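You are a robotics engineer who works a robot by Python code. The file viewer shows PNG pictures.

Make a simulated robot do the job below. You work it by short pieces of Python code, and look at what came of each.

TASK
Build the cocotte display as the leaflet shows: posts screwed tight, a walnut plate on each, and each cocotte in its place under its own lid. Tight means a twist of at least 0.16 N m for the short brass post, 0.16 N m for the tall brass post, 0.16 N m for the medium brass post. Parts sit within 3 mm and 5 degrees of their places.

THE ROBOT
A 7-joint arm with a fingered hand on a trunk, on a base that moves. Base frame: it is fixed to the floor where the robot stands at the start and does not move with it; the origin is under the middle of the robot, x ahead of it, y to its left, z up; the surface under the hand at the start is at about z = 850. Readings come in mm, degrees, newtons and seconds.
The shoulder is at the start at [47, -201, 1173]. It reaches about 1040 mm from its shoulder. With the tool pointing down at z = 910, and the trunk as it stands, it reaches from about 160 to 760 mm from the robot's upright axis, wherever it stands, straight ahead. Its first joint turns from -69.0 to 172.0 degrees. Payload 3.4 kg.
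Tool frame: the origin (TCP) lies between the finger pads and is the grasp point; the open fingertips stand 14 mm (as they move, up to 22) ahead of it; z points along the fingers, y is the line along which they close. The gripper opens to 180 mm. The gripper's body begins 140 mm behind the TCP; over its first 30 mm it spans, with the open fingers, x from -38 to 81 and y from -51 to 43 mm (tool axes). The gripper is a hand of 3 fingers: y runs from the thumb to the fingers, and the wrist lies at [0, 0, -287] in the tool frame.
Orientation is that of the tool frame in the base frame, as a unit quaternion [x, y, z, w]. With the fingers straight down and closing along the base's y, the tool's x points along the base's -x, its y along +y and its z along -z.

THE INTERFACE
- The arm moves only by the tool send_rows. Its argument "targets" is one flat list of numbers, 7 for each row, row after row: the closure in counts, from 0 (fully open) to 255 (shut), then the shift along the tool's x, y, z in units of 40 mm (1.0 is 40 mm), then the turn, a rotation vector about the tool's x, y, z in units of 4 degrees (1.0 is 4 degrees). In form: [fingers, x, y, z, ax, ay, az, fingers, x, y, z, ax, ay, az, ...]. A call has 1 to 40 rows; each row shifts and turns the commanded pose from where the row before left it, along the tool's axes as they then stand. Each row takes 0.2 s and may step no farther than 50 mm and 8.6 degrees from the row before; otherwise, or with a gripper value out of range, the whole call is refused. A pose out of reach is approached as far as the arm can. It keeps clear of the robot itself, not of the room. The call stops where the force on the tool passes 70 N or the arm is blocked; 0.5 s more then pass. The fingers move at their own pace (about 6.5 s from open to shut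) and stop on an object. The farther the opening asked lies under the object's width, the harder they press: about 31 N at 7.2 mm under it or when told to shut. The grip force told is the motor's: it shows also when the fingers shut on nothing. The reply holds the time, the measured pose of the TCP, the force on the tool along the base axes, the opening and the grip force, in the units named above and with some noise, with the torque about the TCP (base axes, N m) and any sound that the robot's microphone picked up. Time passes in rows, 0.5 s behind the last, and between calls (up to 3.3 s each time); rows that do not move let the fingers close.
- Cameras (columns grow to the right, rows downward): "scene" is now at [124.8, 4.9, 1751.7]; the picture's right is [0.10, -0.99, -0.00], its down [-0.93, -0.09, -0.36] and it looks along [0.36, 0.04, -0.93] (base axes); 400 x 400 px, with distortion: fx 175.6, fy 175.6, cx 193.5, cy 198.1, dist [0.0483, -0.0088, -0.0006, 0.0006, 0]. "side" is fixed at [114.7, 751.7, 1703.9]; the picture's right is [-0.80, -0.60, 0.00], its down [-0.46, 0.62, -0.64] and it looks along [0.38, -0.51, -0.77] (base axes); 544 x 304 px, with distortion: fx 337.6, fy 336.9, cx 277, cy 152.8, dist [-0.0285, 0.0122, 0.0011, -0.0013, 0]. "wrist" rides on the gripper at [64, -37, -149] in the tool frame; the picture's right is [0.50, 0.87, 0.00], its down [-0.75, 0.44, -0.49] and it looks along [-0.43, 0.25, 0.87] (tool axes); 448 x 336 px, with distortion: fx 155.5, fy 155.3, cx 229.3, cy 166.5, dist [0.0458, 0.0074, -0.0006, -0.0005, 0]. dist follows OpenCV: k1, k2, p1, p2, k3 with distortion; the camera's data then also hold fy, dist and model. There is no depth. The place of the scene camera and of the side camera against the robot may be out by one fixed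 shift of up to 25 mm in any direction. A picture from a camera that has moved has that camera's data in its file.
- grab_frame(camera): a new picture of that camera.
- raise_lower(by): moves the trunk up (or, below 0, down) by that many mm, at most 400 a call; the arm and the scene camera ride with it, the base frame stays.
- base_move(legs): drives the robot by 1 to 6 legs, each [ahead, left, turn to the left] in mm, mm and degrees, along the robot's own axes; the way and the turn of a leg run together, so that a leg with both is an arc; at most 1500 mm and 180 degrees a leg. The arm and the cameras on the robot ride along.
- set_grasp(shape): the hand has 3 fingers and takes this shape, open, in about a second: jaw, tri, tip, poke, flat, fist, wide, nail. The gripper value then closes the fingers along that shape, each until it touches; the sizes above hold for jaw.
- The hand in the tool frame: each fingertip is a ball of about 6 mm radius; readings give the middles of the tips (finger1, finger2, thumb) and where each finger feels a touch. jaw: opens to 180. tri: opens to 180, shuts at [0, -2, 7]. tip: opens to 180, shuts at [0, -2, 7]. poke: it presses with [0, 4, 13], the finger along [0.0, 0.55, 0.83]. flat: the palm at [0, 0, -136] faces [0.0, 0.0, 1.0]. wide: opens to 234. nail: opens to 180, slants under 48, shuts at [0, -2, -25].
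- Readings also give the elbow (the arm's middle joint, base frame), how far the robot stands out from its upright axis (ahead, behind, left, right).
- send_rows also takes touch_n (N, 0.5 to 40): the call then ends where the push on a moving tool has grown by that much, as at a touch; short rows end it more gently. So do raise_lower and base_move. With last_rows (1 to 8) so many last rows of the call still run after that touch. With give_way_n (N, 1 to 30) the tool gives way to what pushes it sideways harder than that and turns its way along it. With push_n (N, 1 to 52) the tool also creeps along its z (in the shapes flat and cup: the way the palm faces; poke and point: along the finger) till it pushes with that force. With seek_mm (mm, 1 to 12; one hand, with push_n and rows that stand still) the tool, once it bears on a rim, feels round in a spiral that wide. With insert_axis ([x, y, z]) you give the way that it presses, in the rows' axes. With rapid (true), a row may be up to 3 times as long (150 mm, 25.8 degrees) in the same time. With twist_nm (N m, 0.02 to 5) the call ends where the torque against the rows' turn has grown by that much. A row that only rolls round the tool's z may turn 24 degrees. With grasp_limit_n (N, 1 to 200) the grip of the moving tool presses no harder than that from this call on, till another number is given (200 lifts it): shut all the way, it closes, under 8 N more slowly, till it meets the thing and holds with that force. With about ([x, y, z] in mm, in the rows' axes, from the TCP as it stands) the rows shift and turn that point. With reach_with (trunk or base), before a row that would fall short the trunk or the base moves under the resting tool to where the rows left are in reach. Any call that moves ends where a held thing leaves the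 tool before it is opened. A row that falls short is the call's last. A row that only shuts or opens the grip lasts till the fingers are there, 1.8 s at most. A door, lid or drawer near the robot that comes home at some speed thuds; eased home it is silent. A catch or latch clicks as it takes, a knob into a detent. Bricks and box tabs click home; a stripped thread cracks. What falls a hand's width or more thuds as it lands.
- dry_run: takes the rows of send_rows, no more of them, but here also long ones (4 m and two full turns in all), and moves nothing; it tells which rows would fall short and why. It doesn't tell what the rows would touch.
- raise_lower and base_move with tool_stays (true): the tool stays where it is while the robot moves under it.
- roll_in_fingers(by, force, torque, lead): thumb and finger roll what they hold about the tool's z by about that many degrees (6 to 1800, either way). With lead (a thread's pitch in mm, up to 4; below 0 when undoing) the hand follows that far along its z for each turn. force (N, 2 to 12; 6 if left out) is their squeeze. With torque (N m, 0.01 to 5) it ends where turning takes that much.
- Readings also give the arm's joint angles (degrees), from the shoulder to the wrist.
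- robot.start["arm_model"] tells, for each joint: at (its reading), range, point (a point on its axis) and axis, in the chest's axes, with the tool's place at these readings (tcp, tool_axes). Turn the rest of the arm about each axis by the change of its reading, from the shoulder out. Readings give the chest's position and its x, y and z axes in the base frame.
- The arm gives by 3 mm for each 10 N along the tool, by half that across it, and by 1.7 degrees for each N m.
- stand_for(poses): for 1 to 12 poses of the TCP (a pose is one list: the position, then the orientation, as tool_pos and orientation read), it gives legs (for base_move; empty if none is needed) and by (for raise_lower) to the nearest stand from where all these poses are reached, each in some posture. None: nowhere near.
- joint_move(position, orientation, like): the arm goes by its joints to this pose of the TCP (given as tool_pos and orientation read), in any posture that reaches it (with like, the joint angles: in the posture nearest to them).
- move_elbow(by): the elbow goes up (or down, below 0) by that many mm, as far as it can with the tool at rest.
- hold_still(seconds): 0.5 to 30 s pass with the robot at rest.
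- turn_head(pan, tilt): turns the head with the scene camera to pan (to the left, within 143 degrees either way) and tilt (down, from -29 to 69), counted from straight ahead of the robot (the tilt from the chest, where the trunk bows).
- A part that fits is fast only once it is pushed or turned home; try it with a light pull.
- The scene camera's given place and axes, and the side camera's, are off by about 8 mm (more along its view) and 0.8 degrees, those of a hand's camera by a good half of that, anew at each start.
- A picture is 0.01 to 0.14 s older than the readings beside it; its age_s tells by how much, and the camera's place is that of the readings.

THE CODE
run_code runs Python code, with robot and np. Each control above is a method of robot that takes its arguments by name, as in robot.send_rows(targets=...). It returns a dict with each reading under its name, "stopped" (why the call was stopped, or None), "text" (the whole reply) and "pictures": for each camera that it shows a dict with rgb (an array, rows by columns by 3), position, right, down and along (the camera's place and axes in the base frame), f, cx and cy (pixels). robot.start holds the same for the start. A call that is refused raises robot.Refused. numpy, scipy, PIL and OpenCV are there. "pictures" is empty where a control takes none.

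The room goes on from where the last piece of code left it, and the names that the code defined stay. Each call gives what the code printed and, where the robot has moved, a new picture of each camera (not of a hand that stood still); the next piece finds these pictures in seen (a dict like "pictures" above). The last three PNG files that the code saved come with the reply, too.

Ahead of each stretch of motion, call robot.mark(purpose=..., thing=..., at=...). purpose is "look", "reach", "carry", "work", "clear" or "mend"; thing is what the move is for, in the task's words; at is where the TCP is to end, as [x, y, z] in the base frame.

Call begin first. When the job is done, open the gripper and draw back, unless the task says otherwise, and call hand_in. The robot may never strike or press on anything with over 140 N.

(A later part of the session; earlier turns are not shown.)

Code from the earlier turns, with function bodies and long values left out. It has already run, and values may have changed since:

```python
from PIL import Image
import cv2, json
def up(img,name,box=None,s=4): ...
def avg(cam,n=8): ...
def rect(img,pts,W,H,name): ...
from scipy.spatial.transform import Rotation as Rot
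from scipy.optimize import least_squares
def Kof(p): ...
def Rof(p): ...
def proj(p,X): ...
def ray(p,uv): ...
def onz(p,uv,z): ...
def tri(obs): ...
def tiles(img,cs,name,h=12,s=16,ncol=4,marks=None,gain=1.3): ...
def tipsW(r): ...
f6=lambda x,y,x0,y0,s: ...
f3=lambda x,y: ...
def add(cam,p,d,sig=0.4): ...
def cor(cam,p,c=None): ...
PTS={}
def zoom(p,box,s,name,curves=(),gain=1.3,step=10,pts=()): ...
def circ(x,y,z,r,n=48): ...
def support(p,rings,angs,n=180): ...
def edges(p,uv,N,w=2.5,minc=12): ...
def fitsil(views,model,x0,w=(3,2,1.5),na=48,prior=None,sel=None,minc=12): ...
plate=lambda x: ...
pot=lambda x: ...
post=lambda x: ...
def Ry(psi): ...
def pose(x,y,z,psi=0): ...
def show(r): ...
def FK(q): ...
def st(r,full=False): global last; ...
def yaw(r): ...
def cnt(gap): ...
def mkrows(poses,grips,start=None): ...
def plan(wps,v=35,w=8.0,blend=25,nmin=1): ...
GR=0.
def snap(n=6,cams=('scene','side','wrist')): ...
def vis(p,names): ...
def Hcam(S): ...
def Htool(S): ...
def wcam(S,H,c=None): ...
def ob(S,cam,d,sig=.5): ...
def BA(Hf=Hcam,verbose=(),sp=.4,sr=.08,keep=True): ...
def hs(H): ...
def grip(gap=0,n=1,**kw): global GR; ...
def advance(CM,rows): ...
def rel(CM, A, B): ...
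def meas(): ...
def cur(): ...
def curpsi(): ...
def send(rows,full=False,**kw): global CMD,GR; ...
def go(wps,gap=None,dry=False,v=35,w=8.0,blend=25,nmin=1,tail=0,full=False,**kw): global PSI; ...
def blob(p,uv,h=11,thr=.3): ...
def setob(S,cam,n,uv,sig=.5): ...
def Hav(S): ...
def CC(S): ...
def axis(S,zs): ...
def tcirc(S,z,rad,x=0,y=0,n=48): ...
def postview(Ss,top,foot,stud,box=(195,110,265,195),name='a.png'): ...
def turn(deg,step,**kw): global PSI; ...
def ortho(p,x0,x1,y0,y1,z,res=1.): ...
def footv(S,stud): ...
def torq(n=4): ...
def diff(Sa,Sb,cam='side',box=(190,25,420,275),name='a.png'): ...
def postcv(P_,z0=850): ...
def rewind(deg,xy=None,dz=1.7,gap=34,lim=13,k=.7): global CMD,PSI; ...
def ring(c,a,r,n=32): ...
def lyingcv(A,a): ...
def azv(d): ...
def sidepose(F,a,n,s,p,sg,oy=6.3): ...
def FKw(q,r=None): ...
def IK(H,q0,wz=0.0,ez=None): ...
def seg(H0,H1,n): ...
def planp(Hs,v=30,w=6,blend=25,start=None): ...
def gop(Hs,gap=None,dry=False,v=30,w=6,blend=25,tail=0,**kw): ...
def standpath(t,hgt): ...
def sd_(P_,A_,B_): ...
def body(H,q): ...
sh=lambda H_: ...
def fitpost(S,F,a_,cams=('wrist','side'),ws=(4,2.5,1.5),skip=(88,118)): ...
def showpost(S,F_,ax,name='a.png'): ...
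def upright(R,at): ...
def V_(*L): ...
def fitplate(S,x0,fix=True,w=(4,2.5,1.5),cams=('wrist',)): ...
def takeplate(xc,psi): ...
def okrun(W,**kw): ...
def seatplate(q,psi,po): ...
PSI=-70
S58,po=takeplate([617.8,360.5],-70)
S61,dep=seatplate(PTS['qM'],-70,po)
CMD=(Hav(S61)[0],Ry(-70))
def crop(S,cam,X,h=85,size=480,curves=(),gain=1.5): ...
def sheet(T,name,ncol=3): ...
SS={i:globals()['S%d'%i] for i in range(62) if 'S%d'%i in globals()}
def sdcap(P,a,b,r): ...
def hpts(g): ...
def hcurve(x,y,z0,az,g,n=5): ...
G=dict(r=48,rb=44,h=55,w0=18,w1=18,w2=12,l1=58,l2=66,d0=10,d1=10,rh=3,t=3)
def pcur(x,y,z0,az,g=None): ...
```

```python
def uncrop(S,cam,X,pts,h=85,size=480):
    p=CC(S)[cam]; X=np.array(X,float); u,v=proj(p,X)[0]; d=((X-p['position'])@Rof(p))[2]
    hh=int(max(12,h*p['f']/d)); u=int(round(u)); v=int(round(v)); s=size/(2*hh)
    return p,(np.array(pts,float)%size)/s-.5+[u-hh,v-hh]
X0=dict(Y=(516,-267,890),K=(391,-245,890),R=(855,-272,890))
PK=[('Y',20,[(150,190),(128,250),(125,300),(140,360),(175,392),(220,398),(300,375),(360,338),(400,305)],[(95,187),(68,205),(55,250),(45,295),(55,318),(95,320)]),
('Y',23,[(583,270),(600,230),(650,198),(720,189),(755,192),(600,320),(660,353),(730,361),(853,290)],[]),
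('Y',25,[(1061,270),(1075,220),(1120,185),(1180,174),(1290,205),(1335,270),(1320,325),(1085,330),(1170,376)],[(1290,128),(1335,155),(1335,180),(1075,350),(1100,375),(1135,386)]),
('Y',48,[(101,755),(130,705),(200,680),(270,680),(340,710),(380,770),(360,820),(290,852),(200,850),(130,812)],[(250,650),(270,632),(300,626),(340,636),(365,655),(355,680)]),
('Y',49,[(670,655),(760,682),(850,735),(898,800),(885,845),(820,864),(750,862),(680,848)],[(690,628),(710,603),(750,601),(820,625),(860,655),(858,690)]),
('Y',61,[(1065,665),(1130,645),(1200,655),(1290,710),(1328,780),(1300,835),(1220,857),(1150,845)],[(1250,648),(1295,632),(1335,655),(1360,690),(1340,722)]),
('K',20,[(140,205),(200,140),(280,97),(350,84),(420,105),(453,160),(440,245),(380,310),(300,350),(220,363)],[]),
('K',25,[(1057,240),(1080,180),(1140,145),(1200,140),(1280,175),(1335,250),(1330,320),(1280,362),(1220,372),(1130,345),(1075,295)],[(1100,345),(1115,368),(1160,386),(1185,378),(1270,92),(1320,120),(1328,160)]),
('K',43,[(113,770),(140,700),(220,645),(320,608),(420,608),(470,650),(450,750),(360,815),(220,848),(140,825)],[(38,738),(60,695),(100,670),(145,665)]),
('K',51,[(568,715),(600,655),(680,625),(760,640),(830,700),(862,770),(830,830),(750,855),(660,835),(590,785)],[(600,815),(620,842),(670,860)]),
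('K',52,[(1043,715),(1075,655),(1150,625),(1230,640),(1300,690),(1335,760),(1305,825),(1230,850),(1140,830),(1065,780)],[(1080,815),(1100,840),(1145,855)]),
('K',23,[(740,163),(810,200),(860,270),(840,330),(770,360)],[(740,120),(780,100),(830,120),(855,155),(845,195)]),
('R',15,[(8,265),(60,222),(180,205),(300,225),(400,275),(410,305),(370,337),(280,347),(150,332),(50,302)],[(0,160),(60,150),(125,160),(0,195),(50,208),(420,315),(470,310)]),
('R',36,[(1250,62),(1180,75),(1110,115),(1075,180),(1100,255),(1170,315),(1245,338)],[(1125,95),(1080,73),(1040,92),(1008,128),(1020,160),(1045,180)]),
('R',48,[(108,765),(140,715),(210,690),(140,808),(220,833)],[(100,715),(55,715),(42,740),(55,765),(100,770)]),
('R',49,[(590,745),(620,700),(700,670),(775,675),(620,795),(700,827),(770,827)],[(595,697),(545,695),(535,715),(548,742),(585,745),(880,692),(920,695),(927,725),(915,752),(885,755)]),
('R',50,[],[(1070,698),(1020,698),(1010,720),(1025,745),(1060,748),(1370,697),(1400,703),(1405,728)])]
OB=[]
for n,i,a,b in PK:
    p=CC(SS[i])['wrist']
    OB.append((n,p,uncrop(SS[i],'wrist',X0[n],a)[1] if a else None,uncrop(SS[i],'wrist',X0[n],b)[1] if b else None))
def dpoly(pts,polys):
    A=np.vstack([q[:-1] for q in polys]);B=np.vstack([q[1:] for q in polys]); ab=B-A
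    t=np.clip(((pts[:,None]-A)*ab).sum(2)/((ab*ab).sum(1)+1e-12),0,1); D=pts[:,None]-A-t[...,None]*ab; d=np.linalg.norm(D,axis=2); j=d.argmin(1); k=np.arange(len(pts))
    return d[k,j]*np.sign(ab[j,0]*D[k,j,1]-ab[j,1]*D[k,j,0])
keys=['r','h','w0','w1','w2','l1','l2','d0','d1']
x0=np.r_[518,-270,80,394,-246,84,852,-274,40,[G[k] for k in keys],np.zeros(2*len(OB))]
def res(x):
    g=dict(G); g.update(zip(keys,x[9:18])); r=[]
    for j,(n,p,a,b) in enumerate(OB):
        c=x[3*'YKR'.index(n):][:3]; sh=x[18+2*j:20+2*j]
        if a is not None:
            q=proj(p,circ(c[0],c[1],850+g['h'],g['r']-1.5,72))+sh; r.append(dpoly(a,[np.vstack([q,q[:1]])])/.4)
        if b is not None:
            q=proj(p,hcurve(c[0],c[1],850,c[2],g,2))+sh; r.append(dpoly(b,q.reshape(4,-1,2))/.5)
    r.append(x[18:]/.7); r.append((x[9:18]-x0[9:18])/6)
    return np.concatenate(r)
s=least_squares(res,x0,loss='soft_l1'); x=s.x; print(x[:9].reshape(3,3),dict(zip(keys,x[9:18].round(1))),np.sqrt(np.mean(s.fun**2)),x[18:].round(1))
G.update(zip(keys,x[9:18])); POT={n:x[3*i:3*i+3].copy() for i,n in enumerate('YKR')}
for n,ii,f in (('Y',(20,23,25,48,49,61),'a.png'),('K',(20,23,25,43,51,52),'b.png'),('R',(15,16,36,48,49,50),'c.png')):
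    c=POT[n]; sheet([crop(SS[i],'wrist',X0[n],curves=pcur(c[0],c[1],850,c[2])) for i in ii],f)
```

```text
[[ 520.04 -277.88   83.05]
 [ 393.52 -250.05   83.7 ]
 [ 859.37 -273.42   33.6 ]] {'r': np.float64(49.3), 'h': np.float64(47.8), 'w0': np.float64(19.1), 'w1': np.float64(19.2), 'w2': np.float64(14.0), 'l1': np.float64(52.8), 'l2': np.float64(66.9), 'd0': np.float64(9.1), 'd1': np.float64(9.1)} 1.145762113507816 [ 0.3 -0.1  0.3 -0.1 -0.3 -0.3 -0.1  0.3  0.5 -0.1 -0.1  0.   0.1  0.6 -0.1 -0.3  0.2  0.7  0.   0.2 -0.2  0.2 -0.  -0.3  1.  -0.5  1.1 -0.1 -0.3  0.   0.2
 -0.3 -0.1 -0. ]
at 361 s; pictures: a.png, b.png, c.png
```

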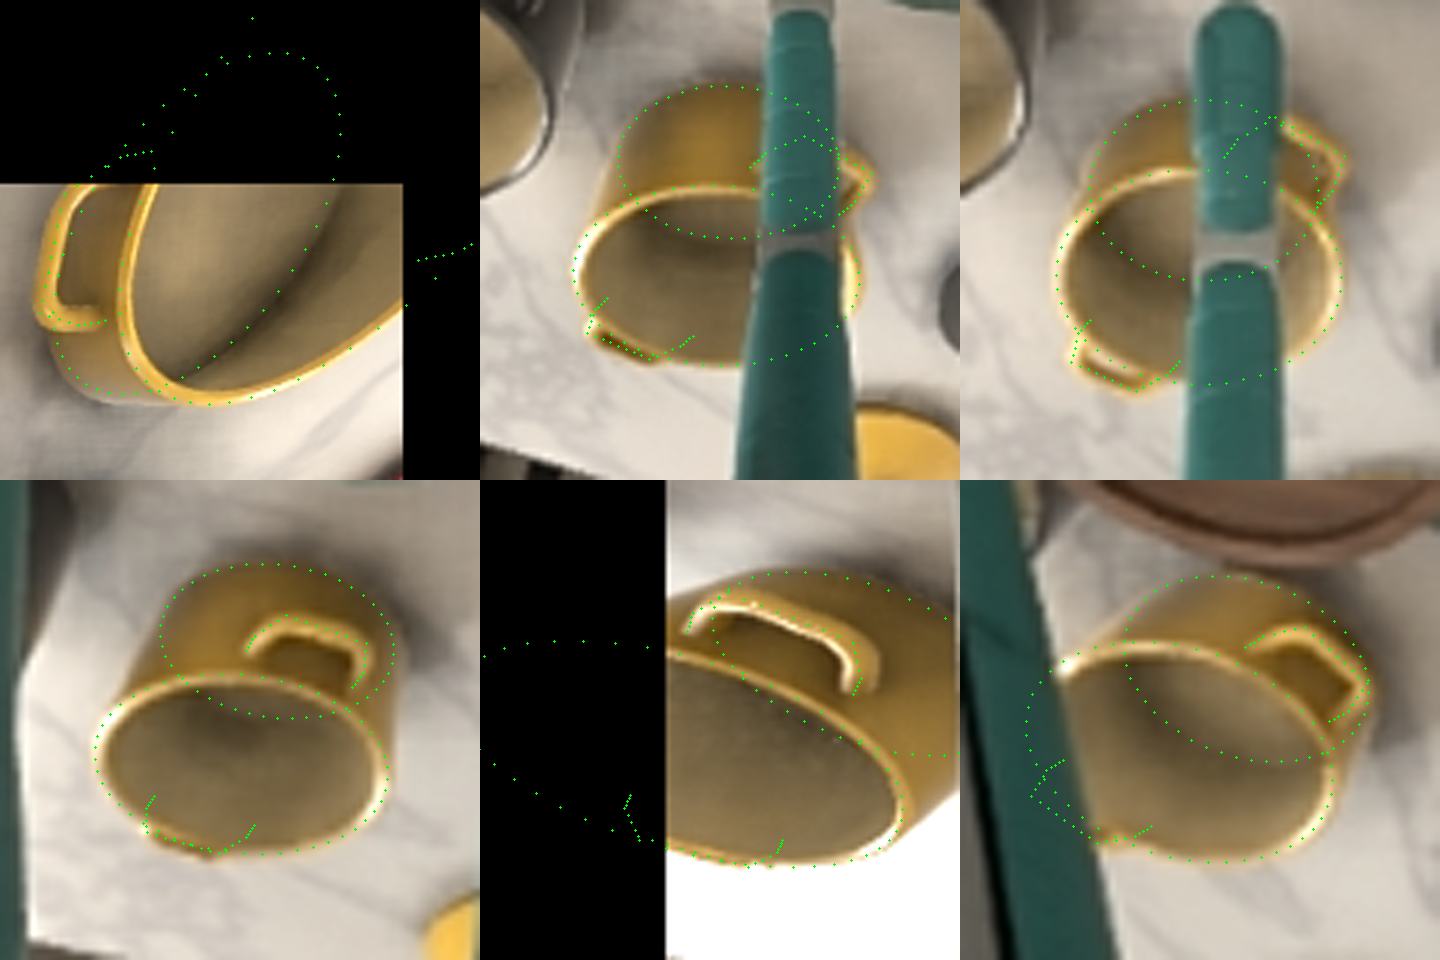

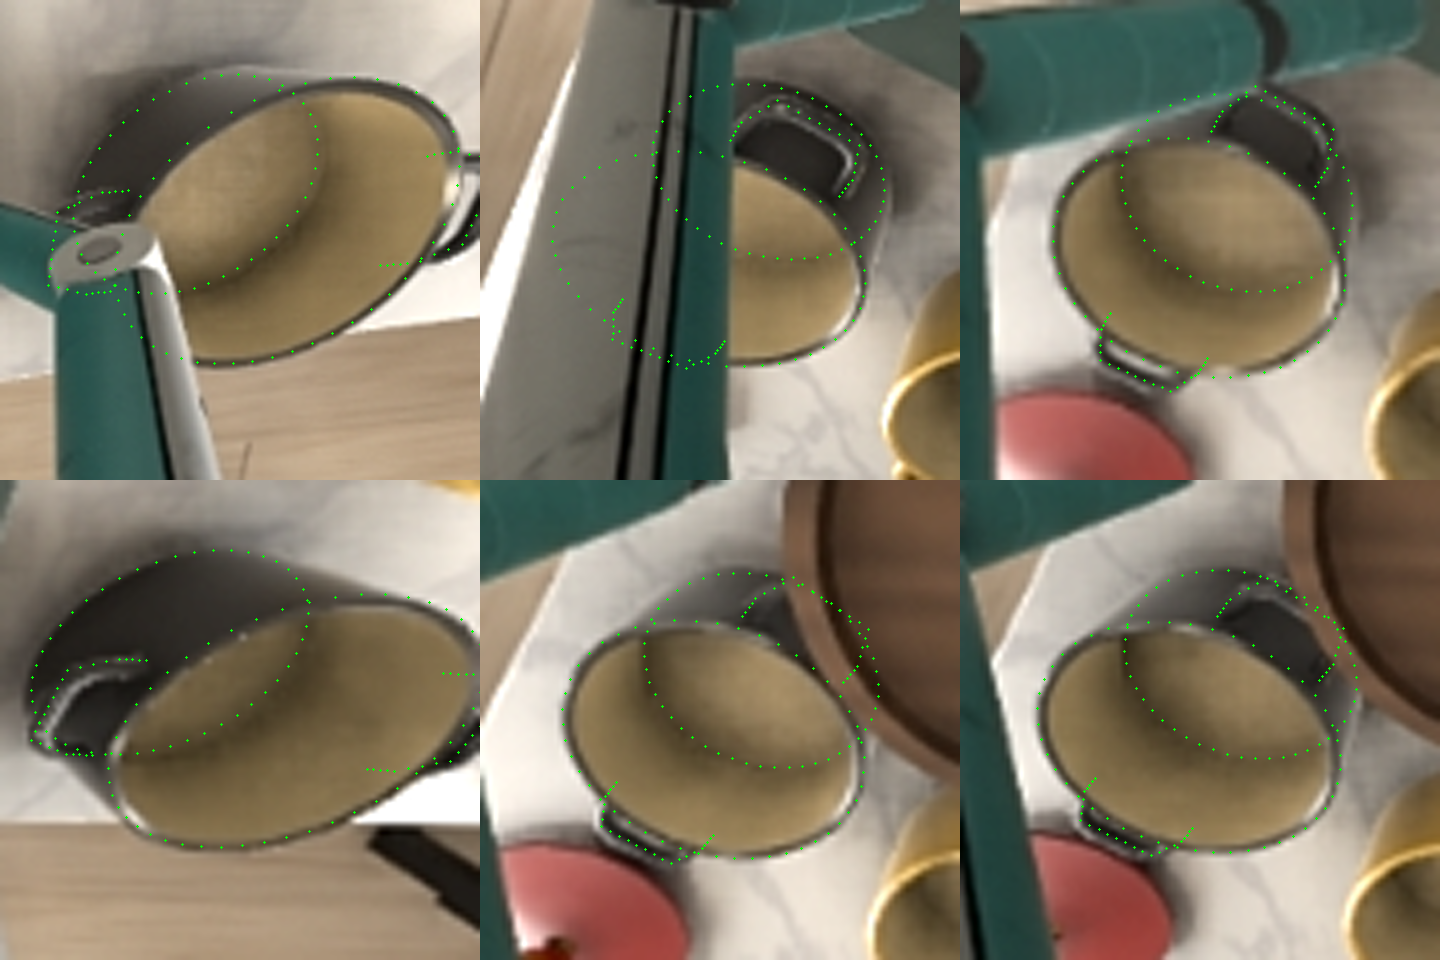

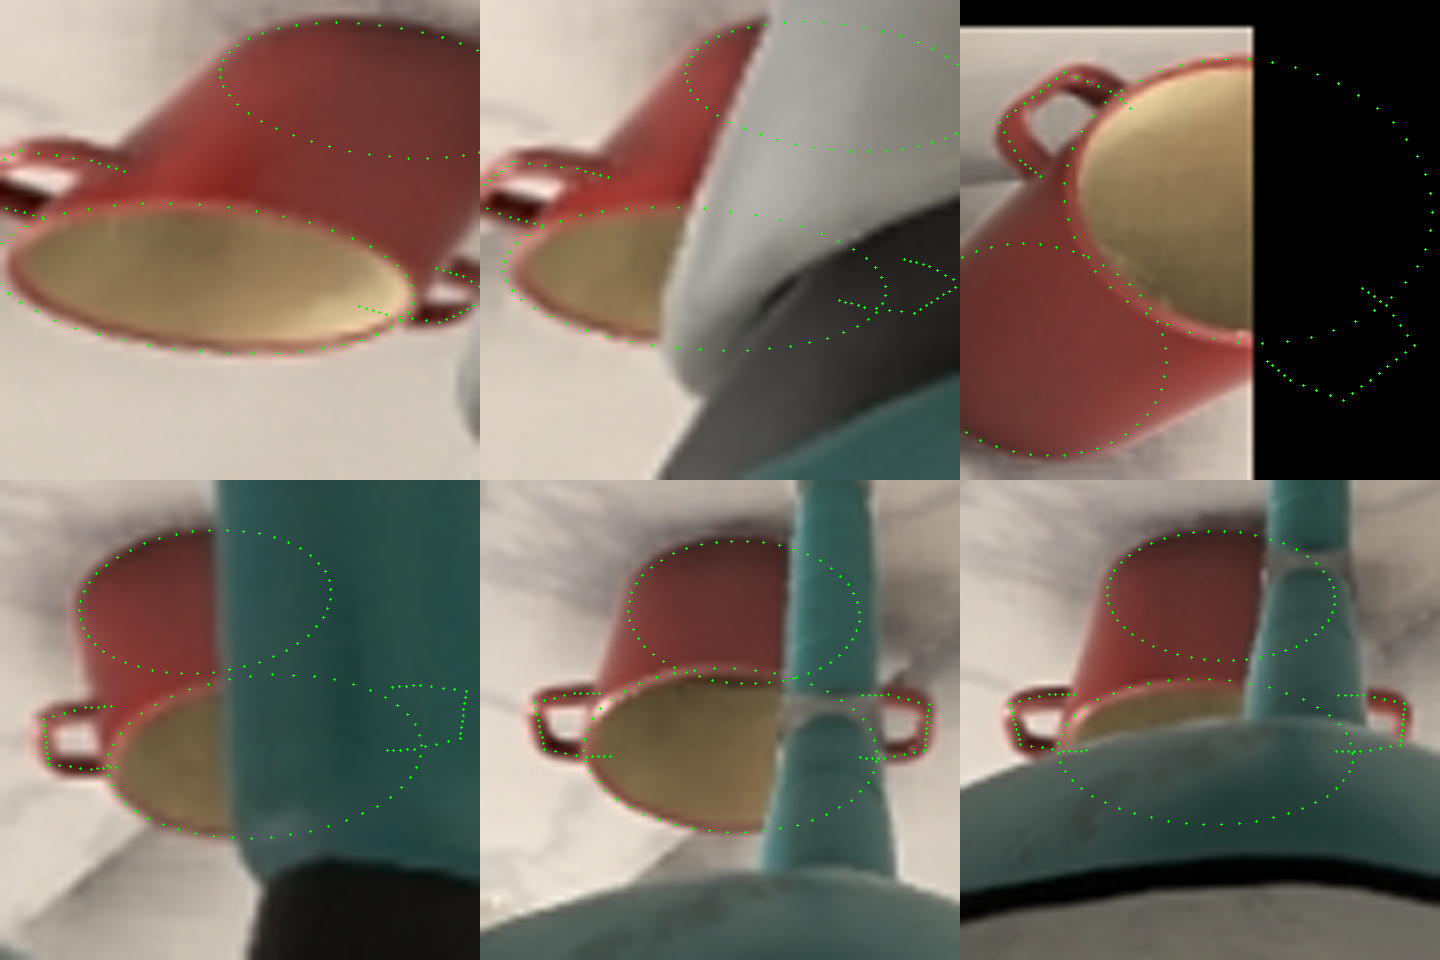

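```python
def pose(x,y,z,psi): return [float(x),float(y),float(z)]+Ry(psi).as_quat().tolist()
p=CMD[0]; cY,cK,cR=POT['Y'],POT['K'],POT['R']; qL,qM,qR=PTS['qL'],PTS['qM'],PTS['qR']
def longdry(W):
    Q=plan(W,110,25,20,1); print(len(Q),robot.dry_run(targets=mkrows([(q[:3],Ry(q[3])) for q in Q],[GR]*len(Q)))['text'])
W=[(p[0],p[1],1105,-70),(518,-200,1060,40),(cY[0],cY[1],990,83),(cY[0],cY[1],879,83)]
longdry(W)
longdry(W+[(cY[0],cY[1],1000,83),(470,-100,1120,86),(443,178,1120,89.6),(443,178,1040,89.6)])
longdry([(443,178,1120,89.6),(400,-200,1100,84),(cK[0],cK[1],879,83.7),(cK[0],cK[1],1000,83.7),(480,-60,1120,88),(512,43,1120,89.6)])
A=[pose(cR[0],cR[1],879,33.6),pose(cR[0],cR[1],940,33.6),pose(qR[0],qR[1],989,89.6),pose(qR[0],qR[1],1030,89.6)]
B=[pose(682,-275,880,89),pose(683,-427,880,89),pose(377,-416,880,89),pose(qL[0],qL[1],1130,89),pose(qM[0],qM[1],1180,89),pose(qR[0],qR[1],1040,89)]
for n,P in (('A',A),('B',B),('AB',A+B)):
    print(n,robot.stand_for(poses=P)['text'])
print([ (j['range']) for j in robot.start['arm_model']['joints']] if 'joints' in robot.start['arm_model'] else robot.start['arm_model'])
```

```text
10 every row is in reach
fingertips at the last pose, as now bent (base frame): [[482.0, -329.0, 872.0], [494.0, -221.0, 872.0], [579.0, -286.0, 872.0]]
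16 every row is in reach
fingertips at the last pose, as now bent (base frame): [[411.0, 123.0, 1032.0], [411.0, 231.0, 1032.0], [502.0, 177.0, 1032.0]]
19 every row is in reach
fingertips at the last pose, as now bent (base frame): [[480.0, -11.0, 1113.0], [480.0, 97.0, 1112.0], [571.0, 42.0, 1113.0]]
A legs: [[225.0, -225.0, 0.0]]
by: -200.0
B legs: [[150.0, -150.0, 0.0]]
by: 0.0
AB legs: [[225.0, -225.0, 0.0]]
by: -200.0
{'at': [103.89, -3.77, -65.49, 72.79, 91.48, -115.31, -11.25], 'range': [[-66.0, 170.0], [-23.0, 147.0], [-147.0, 147.0], [2.0, 144.0], [-164.0, 164.0], [-115.0, 115.0], [-172.0, 172.0]], 'point': [[15.3, -124.7, 0.4], [15.3, -199.6, 0.5], [127.0, -192.0, 28.6], [382.5, -145.0, 106.6], [429.0, -50.8, 160.5], [526.2, 150.6, 273.4], [531.5, 150.5, 218.6]], 'axis': [[-0.0001, -1.0, 0.0012], [0.2439, -0.0012, -0.9698], [0.9677, 0.0659, 0.2433], [-0.1955, -0.4128, 0.8896], [0.1344, 0.8873, 0.4413], [0.9762, -0.1951, 0.095], [0.0966, -0.0015, -0.9953]], 'slides': [False, False, False, False, False, False, False], 'tcp': [554.0, 150.1, -12.5], 'tool_axes': [[-0.9953, -0.0001, -0.0966], [0.0001, 1.0, -0.0015], [0.0966, -0.0015, -0.9953]]}
at 361 s; pictures: scene, wrist, side
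```

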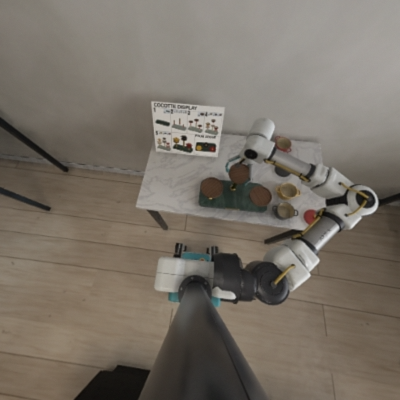

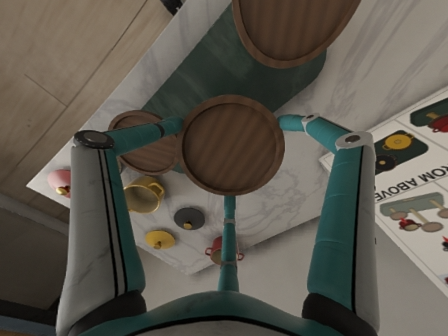

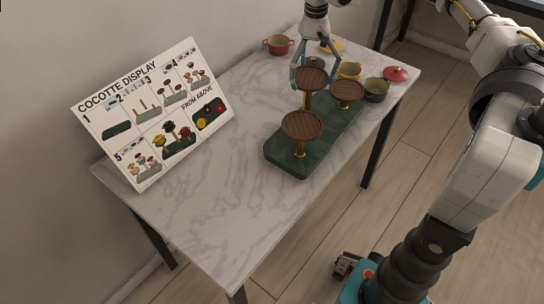

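```python
p=CMD[0].copy()
robot.mark(purpose='clear',thing='walnut plate',at=[float(p[0]),float(p[1]),1105])
grip(138)
S62=snap(); xM=fitplate(S62,[512,43,1065.6,58.6,10.5]); print(hs(Hav(S62)))
robot.mark(purpose='reach',thing='yellow cocotte',at=[520,-278,879])
W=[(p[0],p[1],1112,-70),(515,-110,1100,5),(cY[0],cY[1],1000,83),(cY[0],cY[1],938,83)]
okrun(W); r=go(W,v=25,blend=25,tail=1)
S63=snap(); print(hs(Hav(S63)))
sheet([crop(S63,'wrist',(cY[0],cY[1],890),h=110,size=900,curves=pcur(cY[0],cY[1],850,cY[2]))],'a.png',1)
```

```text
t 362.8 pos [512.1, 43.0, 1067.1] yaw -69.9 tilt [-0.09  0.07] F [0.5, -0.2, -0.2] T [0.01, 0.04, 0.02] gap 135.9 gf 0.0 stopped None
   q [95.2, 50.6, -82.7, 119.6, 97.4, -97.9, 49.8] elbow [294.3, -249.1, 1303.6] base [-0.9, 228.4, 0.3] chest [9.0, 223.5, 1281.1]
    {'mean force': [0.38, 0.14, 0.12], "joints allow a turn about the tool's z of": [120.0, -220.0]}
   tips [[65.2, 38.8, 7.0], [-64.3, 38.5, 6.6], [0.0, -75.1, 6.7]]
plate [ 513.25   43.16 1065.6    58.78   10.47] [0.14 0.12 0.3  0.13 0.3 ] 0.09881280905570038 [56]
(array([ 511.3,   43.4, 1066.8]), array([-0.08,  0.05]), -69.9)
26 rows
t 368.5 pos [519.1, -279.1, 938.7] yaw 83.0 tilt [0. 0.] F [0.5, -0.4, -0.2] T [-0.02, -0.02, -0.01] gap 135.9 gf 0.0 stopped None
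   q [81.4, 75.1, -85.6, 100.5, 86.1, -85.4, -147.4] elbow [155.2, -331.4, 1257.1] base [-1.0, 228.4, 0.3] chest [8.6, 222.1, 1279.0]
    {"joints allow a turn about the tool's z of": [320.0, -20.0]}
   meas-cmd [-0.9 -1.2  0.7]
(array([ 519.7, -278.5,  938.4]), array([ 0.07, -0.07]), 83.0)
at 369 s; pictures: scene, wrist, side, a.png
```

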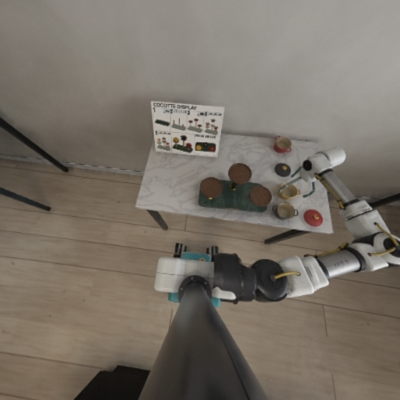

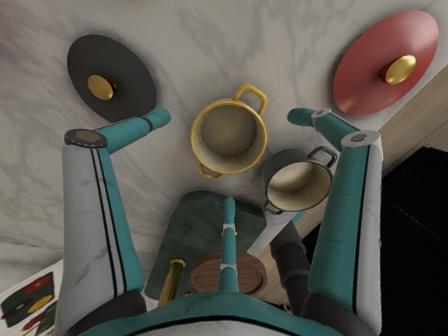

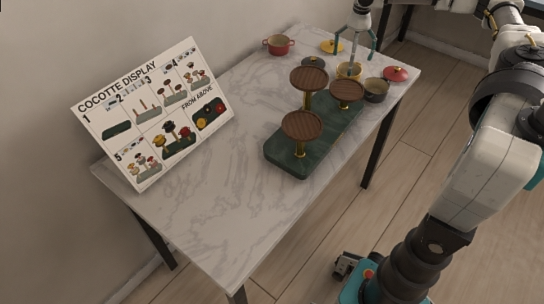

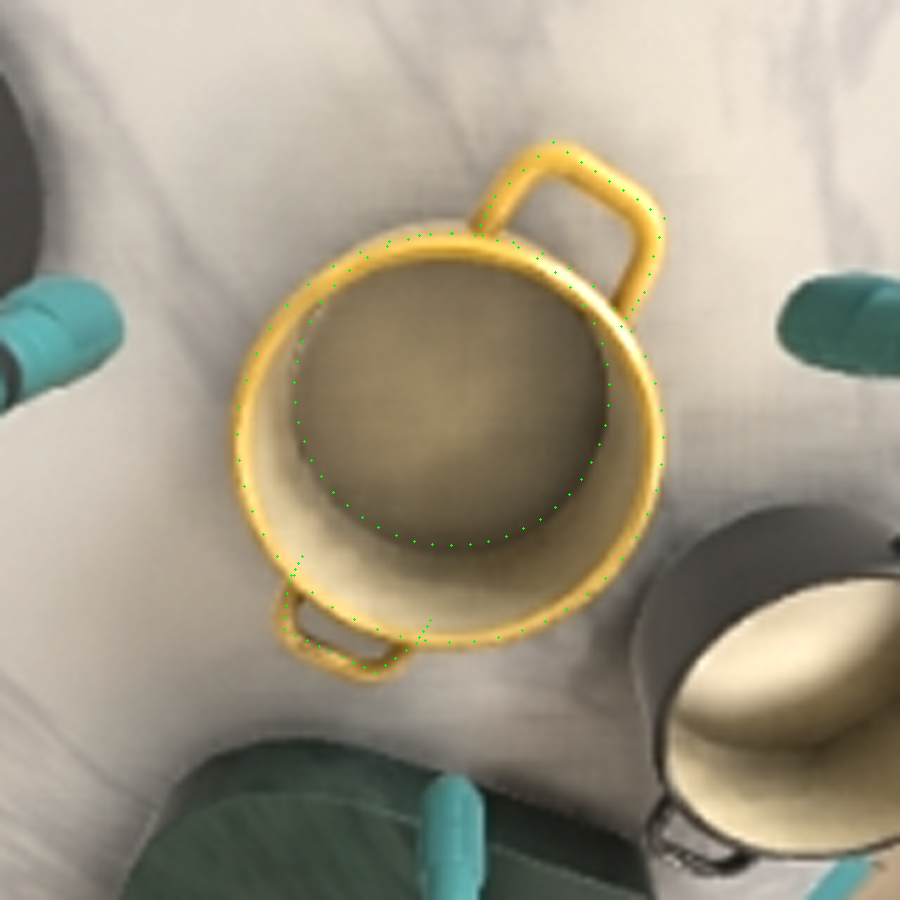

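```python
G2=dict(ro=49.3,ri=45.8,h=48,d=9,w0=19,l1=60,w1=17,l2=66.5,w2=10,rh=3.3)
def potedges(p,x,g,tilt=(0,0)):
    # returns uv, normals of model edges; x=(x,y,zbottom,az)
    R=Rot.from_rotvec(np.radians([tilt[0],tilt[1],0]))*Rot.from_euler('z',x[3],degrees=True); c=np.array([x[0],x[1],x[2]+g['h']]); U=[];N=[];K=[]
    a=np.linspace(0,2*np.pi,60,endpoint=False)
    for k,r in enumerate((g['ro'],g['ri'])):
        P=np.c_[r*np.cos(a),r*np.sin(a),0*a]; T=np.c_[-np.sin(a),np.cos(a),0*a]
        u=proj(p,R.apply(P)+c); t=proj(p,R.apply(P+T*.1)+c)-u; t/=np.linalg.norm(t,axis=1)[:,None]; U.append(u); N.append(np.c_[t[:,1],-t[:,0]]); K+=[k]*len(u)
    h=np.array([[45,g['w0'],-g['d']],[g['l1'],g['w1'],-g['d']],[g['l2'],g['w2'],-g['d']],[g['l2'],0,-g['d']]])
    P=[];T=[]
    for i,fs in enumerate(((.45,.6,.75,.9),(.3,.7),(.15,.5,.85))):
        for f in fs: P.append(h[i]+f*(h[i+1]-h[i])); T.append((h[i+1]-h[i])/np.linalg.norm(h[i+1]-h[i]))
    P=np.array(P);T=np.array(T); P=np.vstack([P*[sx,sy,1] for sx in (1,-1) for sy in (1,-1)]); T=np.vstack([T*[sx,sy,1] for sx in (1,-1) for sy in (1,-1)])
    P=R.apply(P)+c; T=R.apply(T); B=np.cross(T,P-p['position']); B/=np.linalg.norm(B,axis=1)[:,None]
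    for s in (1,-1):
        u=proj(p,P+s*g['rh']*B); t=proj(p,P+s*g['rh']*B+T*.1)-u; t/=np.linalg.norm(t,axis=1)[:,None]; U.append(u); N.append(np.c_[t[:,1],-t[:,0]]); K+=[2]*len(u)
    return np.vstack(U),np.vstack(N),np.array(K)
def fitpot(p,x0,prior=(10,10,.3,10),gk=(),ws=(2,1.5,1.2,1.),tilt=False,name=None,g0=None):
    g0=g0 or G2; x0=np.r_[x0,[g0[k] for k in gk],[0,0] if tilt else []]; x=x0.copy(); pr=np.r_[prior,[3]*len(gk),[3,3] if tilt else []]
    def mod(x):
        g=dict(g0); g.update(zip(gk,x[4:])); return potedges(p,x,g,x[-2:] if tilt else (0,0))
    for w in ws:
        u,N,K=mod(x); e,ok=edges(p,u,N,w,8)
        def res(x):
            u,N,_=mod(x); return np.r_[((u-e)*N).sum(1)[ok]/.25,(x-x0)/pr]
        s=least_squares(res,x,loss='cauchy'); x=s.x
    sg=np.sqrt(np.diag(np.linalg.pinv(s.jac.T@s.jac))); print('pot',x.round(2),sg.round(2),'med',round(np.median(abs(s.fun))*.25,2),[int(ok[K==k].sum()) for k in range(3)])
    if name:
        u,N,K=mod(x); lo=np.maximum(u.min(0).astype(int)-14,0); hi=u.max(0).astype(int)+14; sc=int(900/max(hi-lo)); zoom(p,(lo[0],lo[1],hi[0],hi[1]),sc,name,pts=u,gain=1.4)
    return x
gk=('ro','ri','w0','l1','w1','l2','w2','rh')
x=fitpot(CC(S63)['wrist'],[cY[0],cY[1],850,cY[2]],gk=gk,name='a.png'); G2.update(zip(gk,x[4:])); print(G2)
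xY=x[:4]; xK=fitpot(CC(S63)['wrist'],[cK[0],cK[1],850,cK[2]],name='b.png')
```

```text
pot [ 520.19 -277.18  849.98   83.68   49.75   46.21   17.61   61.84   15.96   66.41    9.48    3.05] [0.08 0.14 0.3  0.11 0.11 0.13 0.47 0.53 0.29 0.16 0.52 0.06] med 0.18 [57, 47, 59]
{'ro': np.float64(49.74968052494361), 'ri': np.float64(46.21229391927568), 'h': 48, 'd': 9, 'w0': np.float64(17.609174432539636), 'l1': np.float64(61.83637286271948), 'w1': np.float64(15.963661865785019), 'l2': np.float64(66.41016711580401), 'w2': np.float64(9.48296118478941), 'rh': np.float64(3.0516753783857644)}
pot [ 393.29 -249.13  851.01   83.15] [0.2  0.13 0.23 0.15] med 0.17 [36, 58, 65]
at 369 s; pictures: a.png, b.png
```

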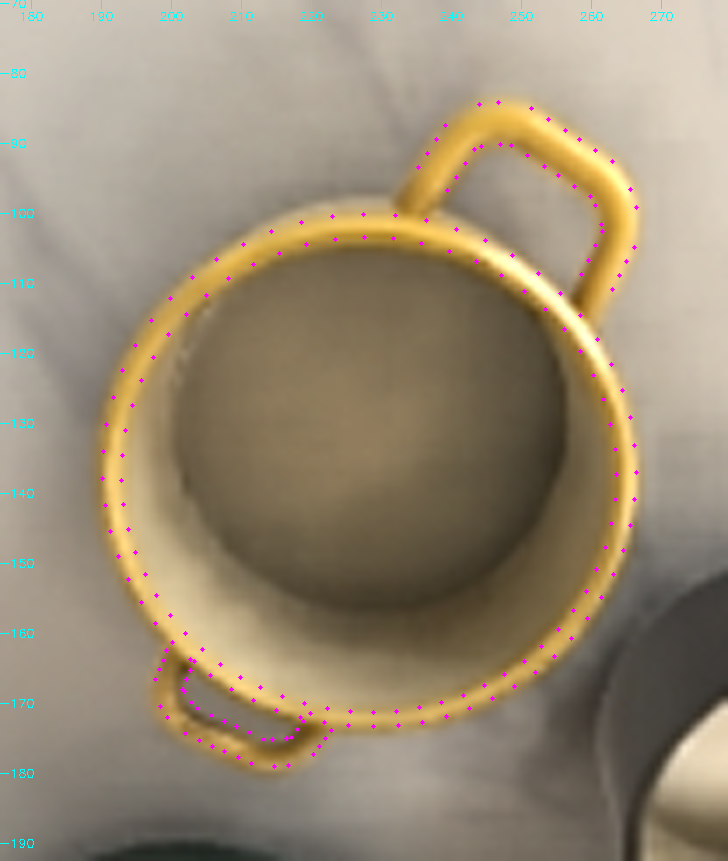

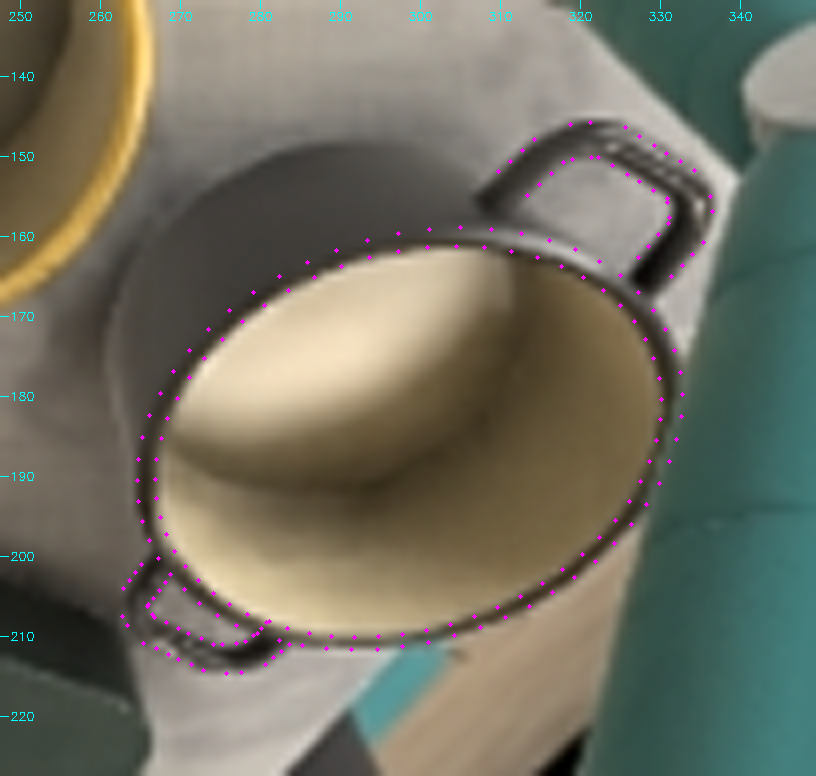

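```python
def rel(S,x):
    H=Hav(S); o=H[1].inv().apply(np.array([x[0],x[1],x[2]+48])-H[0]); return o,x[3]-hs(H)[2]
def takepot(S,x):
    H=Hav(S); off=(H[0]-CMD[0])*.7
    go([(x[0]-off[0],x[1]-off[1],915,x[3]),(x[0]-off[0],x[1]-off[1],879-off[2],x[3])],v=10,blend=5,gap=128)
    grip(0,2,grasp_limit_n=22)
    S=snap(); H=Hav(S); print(hs(H)); x=fitpot(CC(S)['wrist'],[H[0][0],H[0][1],850,x[3]],ws=(2.5,2,1.5,1.2),name='a.png'); print('in hand',rel(S,x),x[:3]-H[0])
    return S,x
S64,xY=takepot(S63,xY)
```

```text
9 rows
t 370.7 pos [519.5, -277.1, 879.0] yaw 83.5 tilt [ 0.08 -0.09] F [0.1, -0.6, 0.4] T [-0.02, 0.02, 0.02] gap 128.5 gf 0.0 stopped None
   q [75.7, 73.7, -87.3, 98.6, 83.4, -78.6, -147.9] elbow [162.0, -333.5, 1245.5] base [-1.0, 228.4, 0.3] chest [8.7, 222.0, 1279.0]
    {"joints allow a turn about the tool's z of": [320.0, -20.0]}
   meas-cmd [-1.  -0.3  0.3]
t 373.6 pos [520.5, -277.8, 877.6] yaw 83.4 tilt [-0.16  0.01] F [0.1, -0.3, -2.3] T [-0.02, 0.0, 0.0] gap 89.7 gf 22.1 stopped None
   q [75.6, 73.7, -87.3, 98.7, 83.4, -78.7, -147.8] elbow [162.0, -333.5, 1245.5] base [-1.0, 228.4, 0.3] chest [9.1, 221.6, 1279.0]
    {'mean force': [0.44, -0.15, -0.23], 'touch': [[41.0, 23.7, 6.6], [-41.3, 25.3, 6.6], [0.2, -49.7, 6.5]], "joints allow a turn about the tool's z of": [320.0, -20.0]}
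   tips [[43.5, 25.3, 7.3], [-44.1, 26.1, 7.0], [0.1, -52.6, 6.9]]
(array([ 520.5, -276.9,  877.9]), array([-0.13,  0.04]), 83.4)
pot [ 520.86 -276.43  850.39   83.86] [0.07 0.06 0.11 0.11] med 0.23 [52, 47, 64]
in hand (array([ -0.47,  -0.28, -20.53]), np.float64(0.45542850426646453)) [  0.37   0.42 -27.47]
at 374 s; pictures: scene, wrist, side, a.png
```

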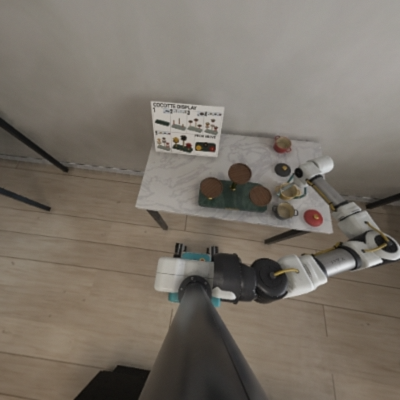

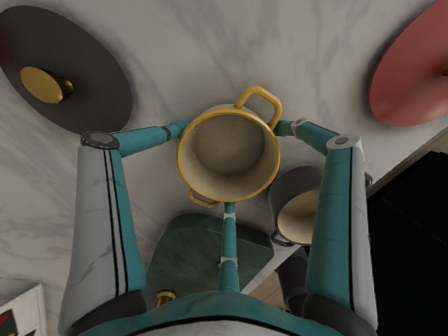

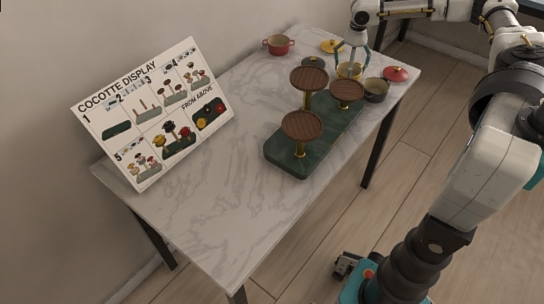

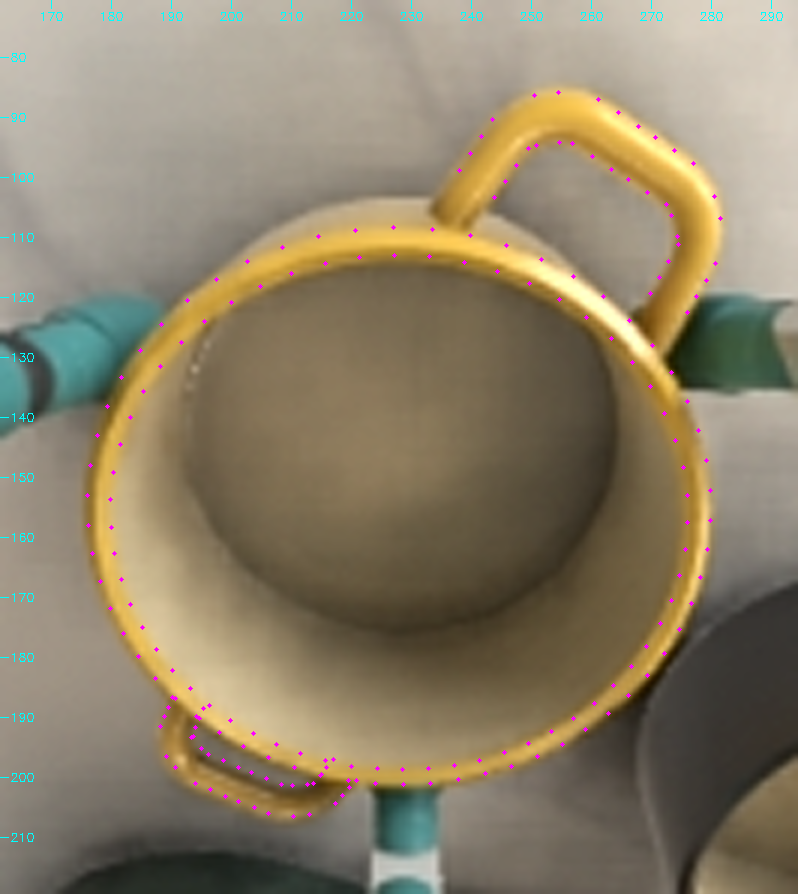

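```python
robot.mark(purpose='carry',thing='yellow cocotte',at=[443,178,1039])
p=CMD[0].copy(); o=xY[:3]-Hav(S64)[0]; ps=89.6-.3; t=qL[:2]-o[:2]
W=[(p[0],p[1],925,PSI),(505,-235,1045,85),(490,-150,1118,86),(t[0]+4,t[1]-25,1118,ps),(t[0],t[1],1095,ps),(t[0],t[1],1056,ps)]
okrun(W); r=go(W,v=26,blend=30,tail=2)
S65=snap(); H=Hav(S65); print(hs(H)); x=fitpot(CC(S65)['wrist'],[*(H[0]+o),89.6],prior=(10,10,1,10),ws=(2.5,2,1.5,1.2),name='a.png'); print(rel(S65,x))
zoom(CC(S65)['wrist'],(150,60,310,220),6,'b.png',curves=[circ(qL[0],qL[1],1016,58.7)])
print({k:v.round(1) for k,v in PTS.items()})
```

```text
28 rows
t 380.1 pos [441.4, 177.1, 1057.0] yaw 89.2 tilt [-0.08  0.08] F [0.1, 0.2, -3.5] T [0.0, 0.0, -0.03] gap 89.2 gf 21.8 stopped None
   q [92.8, 36.5, -80.8, 128.0, 97.4, -97.3, -87.0] elbow [353.0, -174.3, 1298.5] base [-1.0, 228.4, 0.3] chest [9.4, 226.2, 1282.4]
    {'mean force': [0.12, -0.2, -4.71], 'touch': [[41.2, 24.7, 8.1], [-40.6, 24.9, 7.2], [-1.0, -47.6, 6.1]], "joints allow a turn about the tool's z of": [260.0, -80.0]}
   meas-cmd [-1.2 -0.9  1. ]
(array([ 441.7,  177.9, 1057.3]), array([-0.06,  0.04]), 89.2)
pot [ 441.59  178.62 1030.19   89.48] [0.06 0.07 0.12 0.11] med 0.27 [58, 31, 68]
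(array([ -0.75,   0.19, -20.93]), np.float64(0.28254686479743896))
{'Lbl': array([749.6, 566. , 854.2]), 'Lbr': array([734.4, 147.1, 854.1]), 'Lk': array([776.3, 230.1, 919.4]), 'Lr': array([762.8, 185.8, 899.9]), 'Ltl': array([ 902.5,  560.6, 1112.4]), 'Ltr': array([ 887.7,  139.4, 1112.3]), 'Ly': array([766. , 275.7, 899.5]), 'Tfl': array([348.6, 618.5, 851.1]), 'Tfr': array([ 303.8, -515. ,  851. ]), 'kR': array([ 377.3, -416.2,  884.5]), 'kY': array([ 682.6, -426.7,  884.5]), 'pM': array([445.4, 362.9, 965.6]), 'pS': array([419.2, 307.7, 914.7]), 'pT': array([ 666.7,  173.6, 1015.1]), 'sL': array([443.1, 178.5, 887.3]), 'sM': array([512. ,  43.1, 887.3]), 'sR': array([441.2, -91.4, 887.4]), 'kK': array([ 681.9, -274.8,  882. ]), 'qL': array([442.9, 178.4, 999.5]), 'pS2': array([498.1, 287.4, 914.7]), 'qR': array([441.1, -91.3, 948.6]), 'pT2': array([ 644.3,   80.6, 1015.5]), 'qM': array([ 512. ,   43. , 1049.2])}
at 380 s; pictures: scene, wrist, side, a.png, b.png
```

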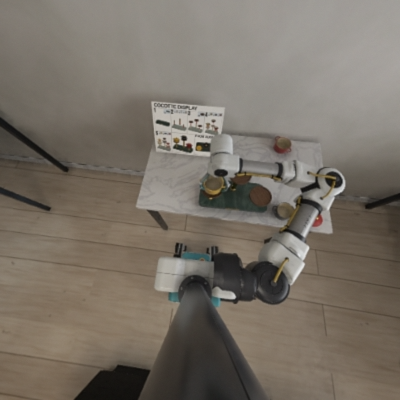

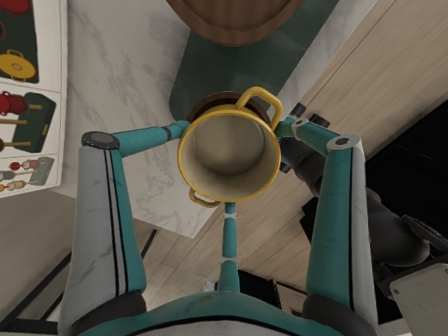

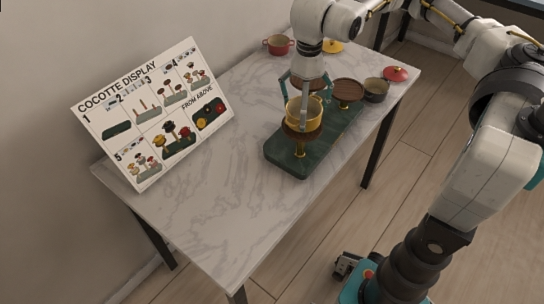

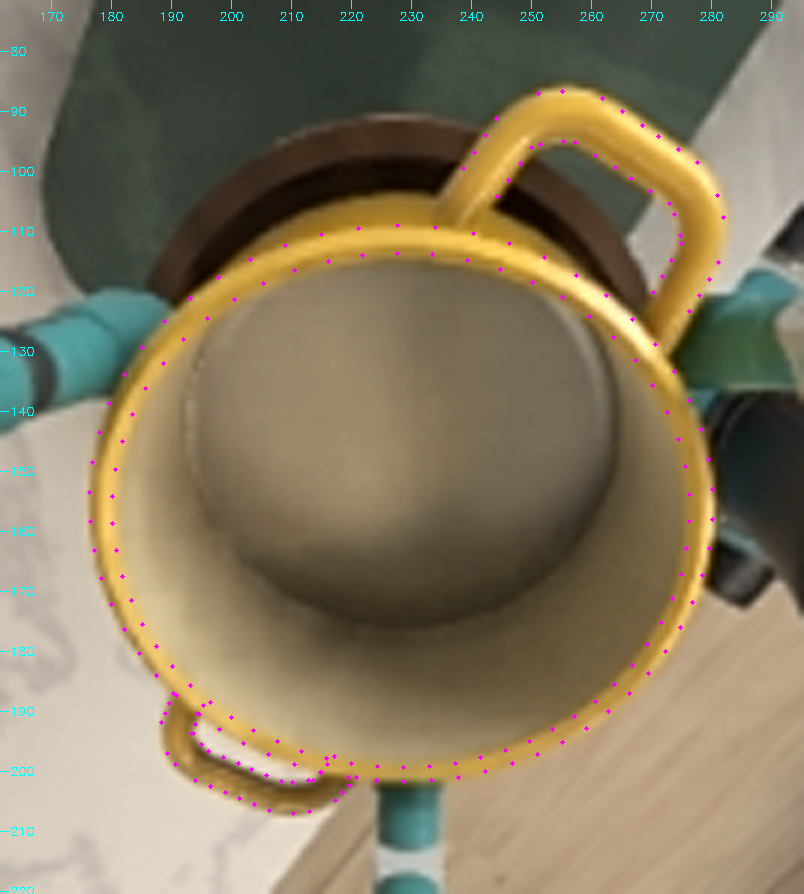

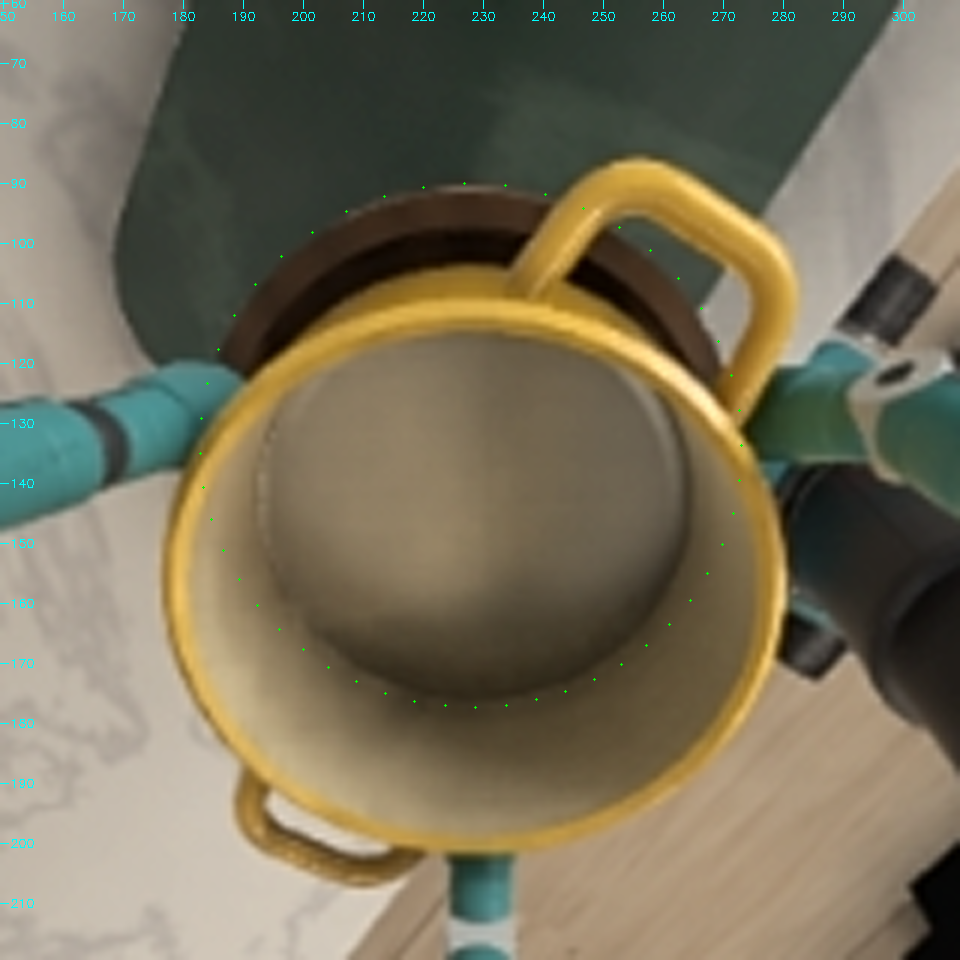

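```python
SS={i:globals()['S%d'%i] for i in range(80) if 'S%d'%i in globals()}
A_,B_,C_=PTS['Lbl'],PTS['Lbr'],PTS['Ltl']; eu=(B_-A_)/np.linalg.norm(B_-A_); ev=(C_-A_)/np.linalg.norm(C_-A_)
def leaf(p,u0=260,u1=430,v0=0,v1=140,res=.35):
    U,V=np.meshgrid(np.arange(u0,u1,res),np.arange(v1,v0,-res)); P=A_+U.ravel()[:,None]*eu+V.ravel()[:,None]*ev
    uv=np.clip(proj(p,P),-10,1000).reshape(*U.shape,2).astype(np.float32); return np.clip(cv2.remap(p['rgb'],uv[...,0],uv[...,1],cv2.INTER_CUBIC)*1.6,0,255).astype(np.uint8)
sc=[]
for i,S in SS.items():
    try: p=CC(S)['wrist']
    except Exception: continue
    P=np.array([PTS[k] for k in ('Ly','Lk','Lr')]); c=(P-p['position'])@Rof(p); uv=proj(p,P)
    if (c[:,2]>0).all() and (uv>5).all() and (uv<[443,331]).all(): a,b=uv[1]-uv[0],uv[2]-uv[0]; sc.append((abs(a[0]*b[1]-a[1]*b[0]),i))
sc.sort(reverse=True); print([(int(a),i) for a,i in sc])
sheet([leaf(CC(SS[i])['wrist']) for _,i in sc[:9]],'a.png')
```

```text
[(2203, 30), (2020, 29), (1976, 35), (1681, 27), (1680, 28), (1587, 42), (1570, 41), (1561, 32), (1104, 36), (886, 59), (886, 58), (807, 39), (806, 38), (767, 37), (604, 62), (601, 26), (601, 61), (527, 16), (525, 40), (509, 57), (509, 15), (496, 60), (369, 63), (317, 1), (247, 55), (245, 54), (223, 0)]
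at 380 s; pictures: a.png
```

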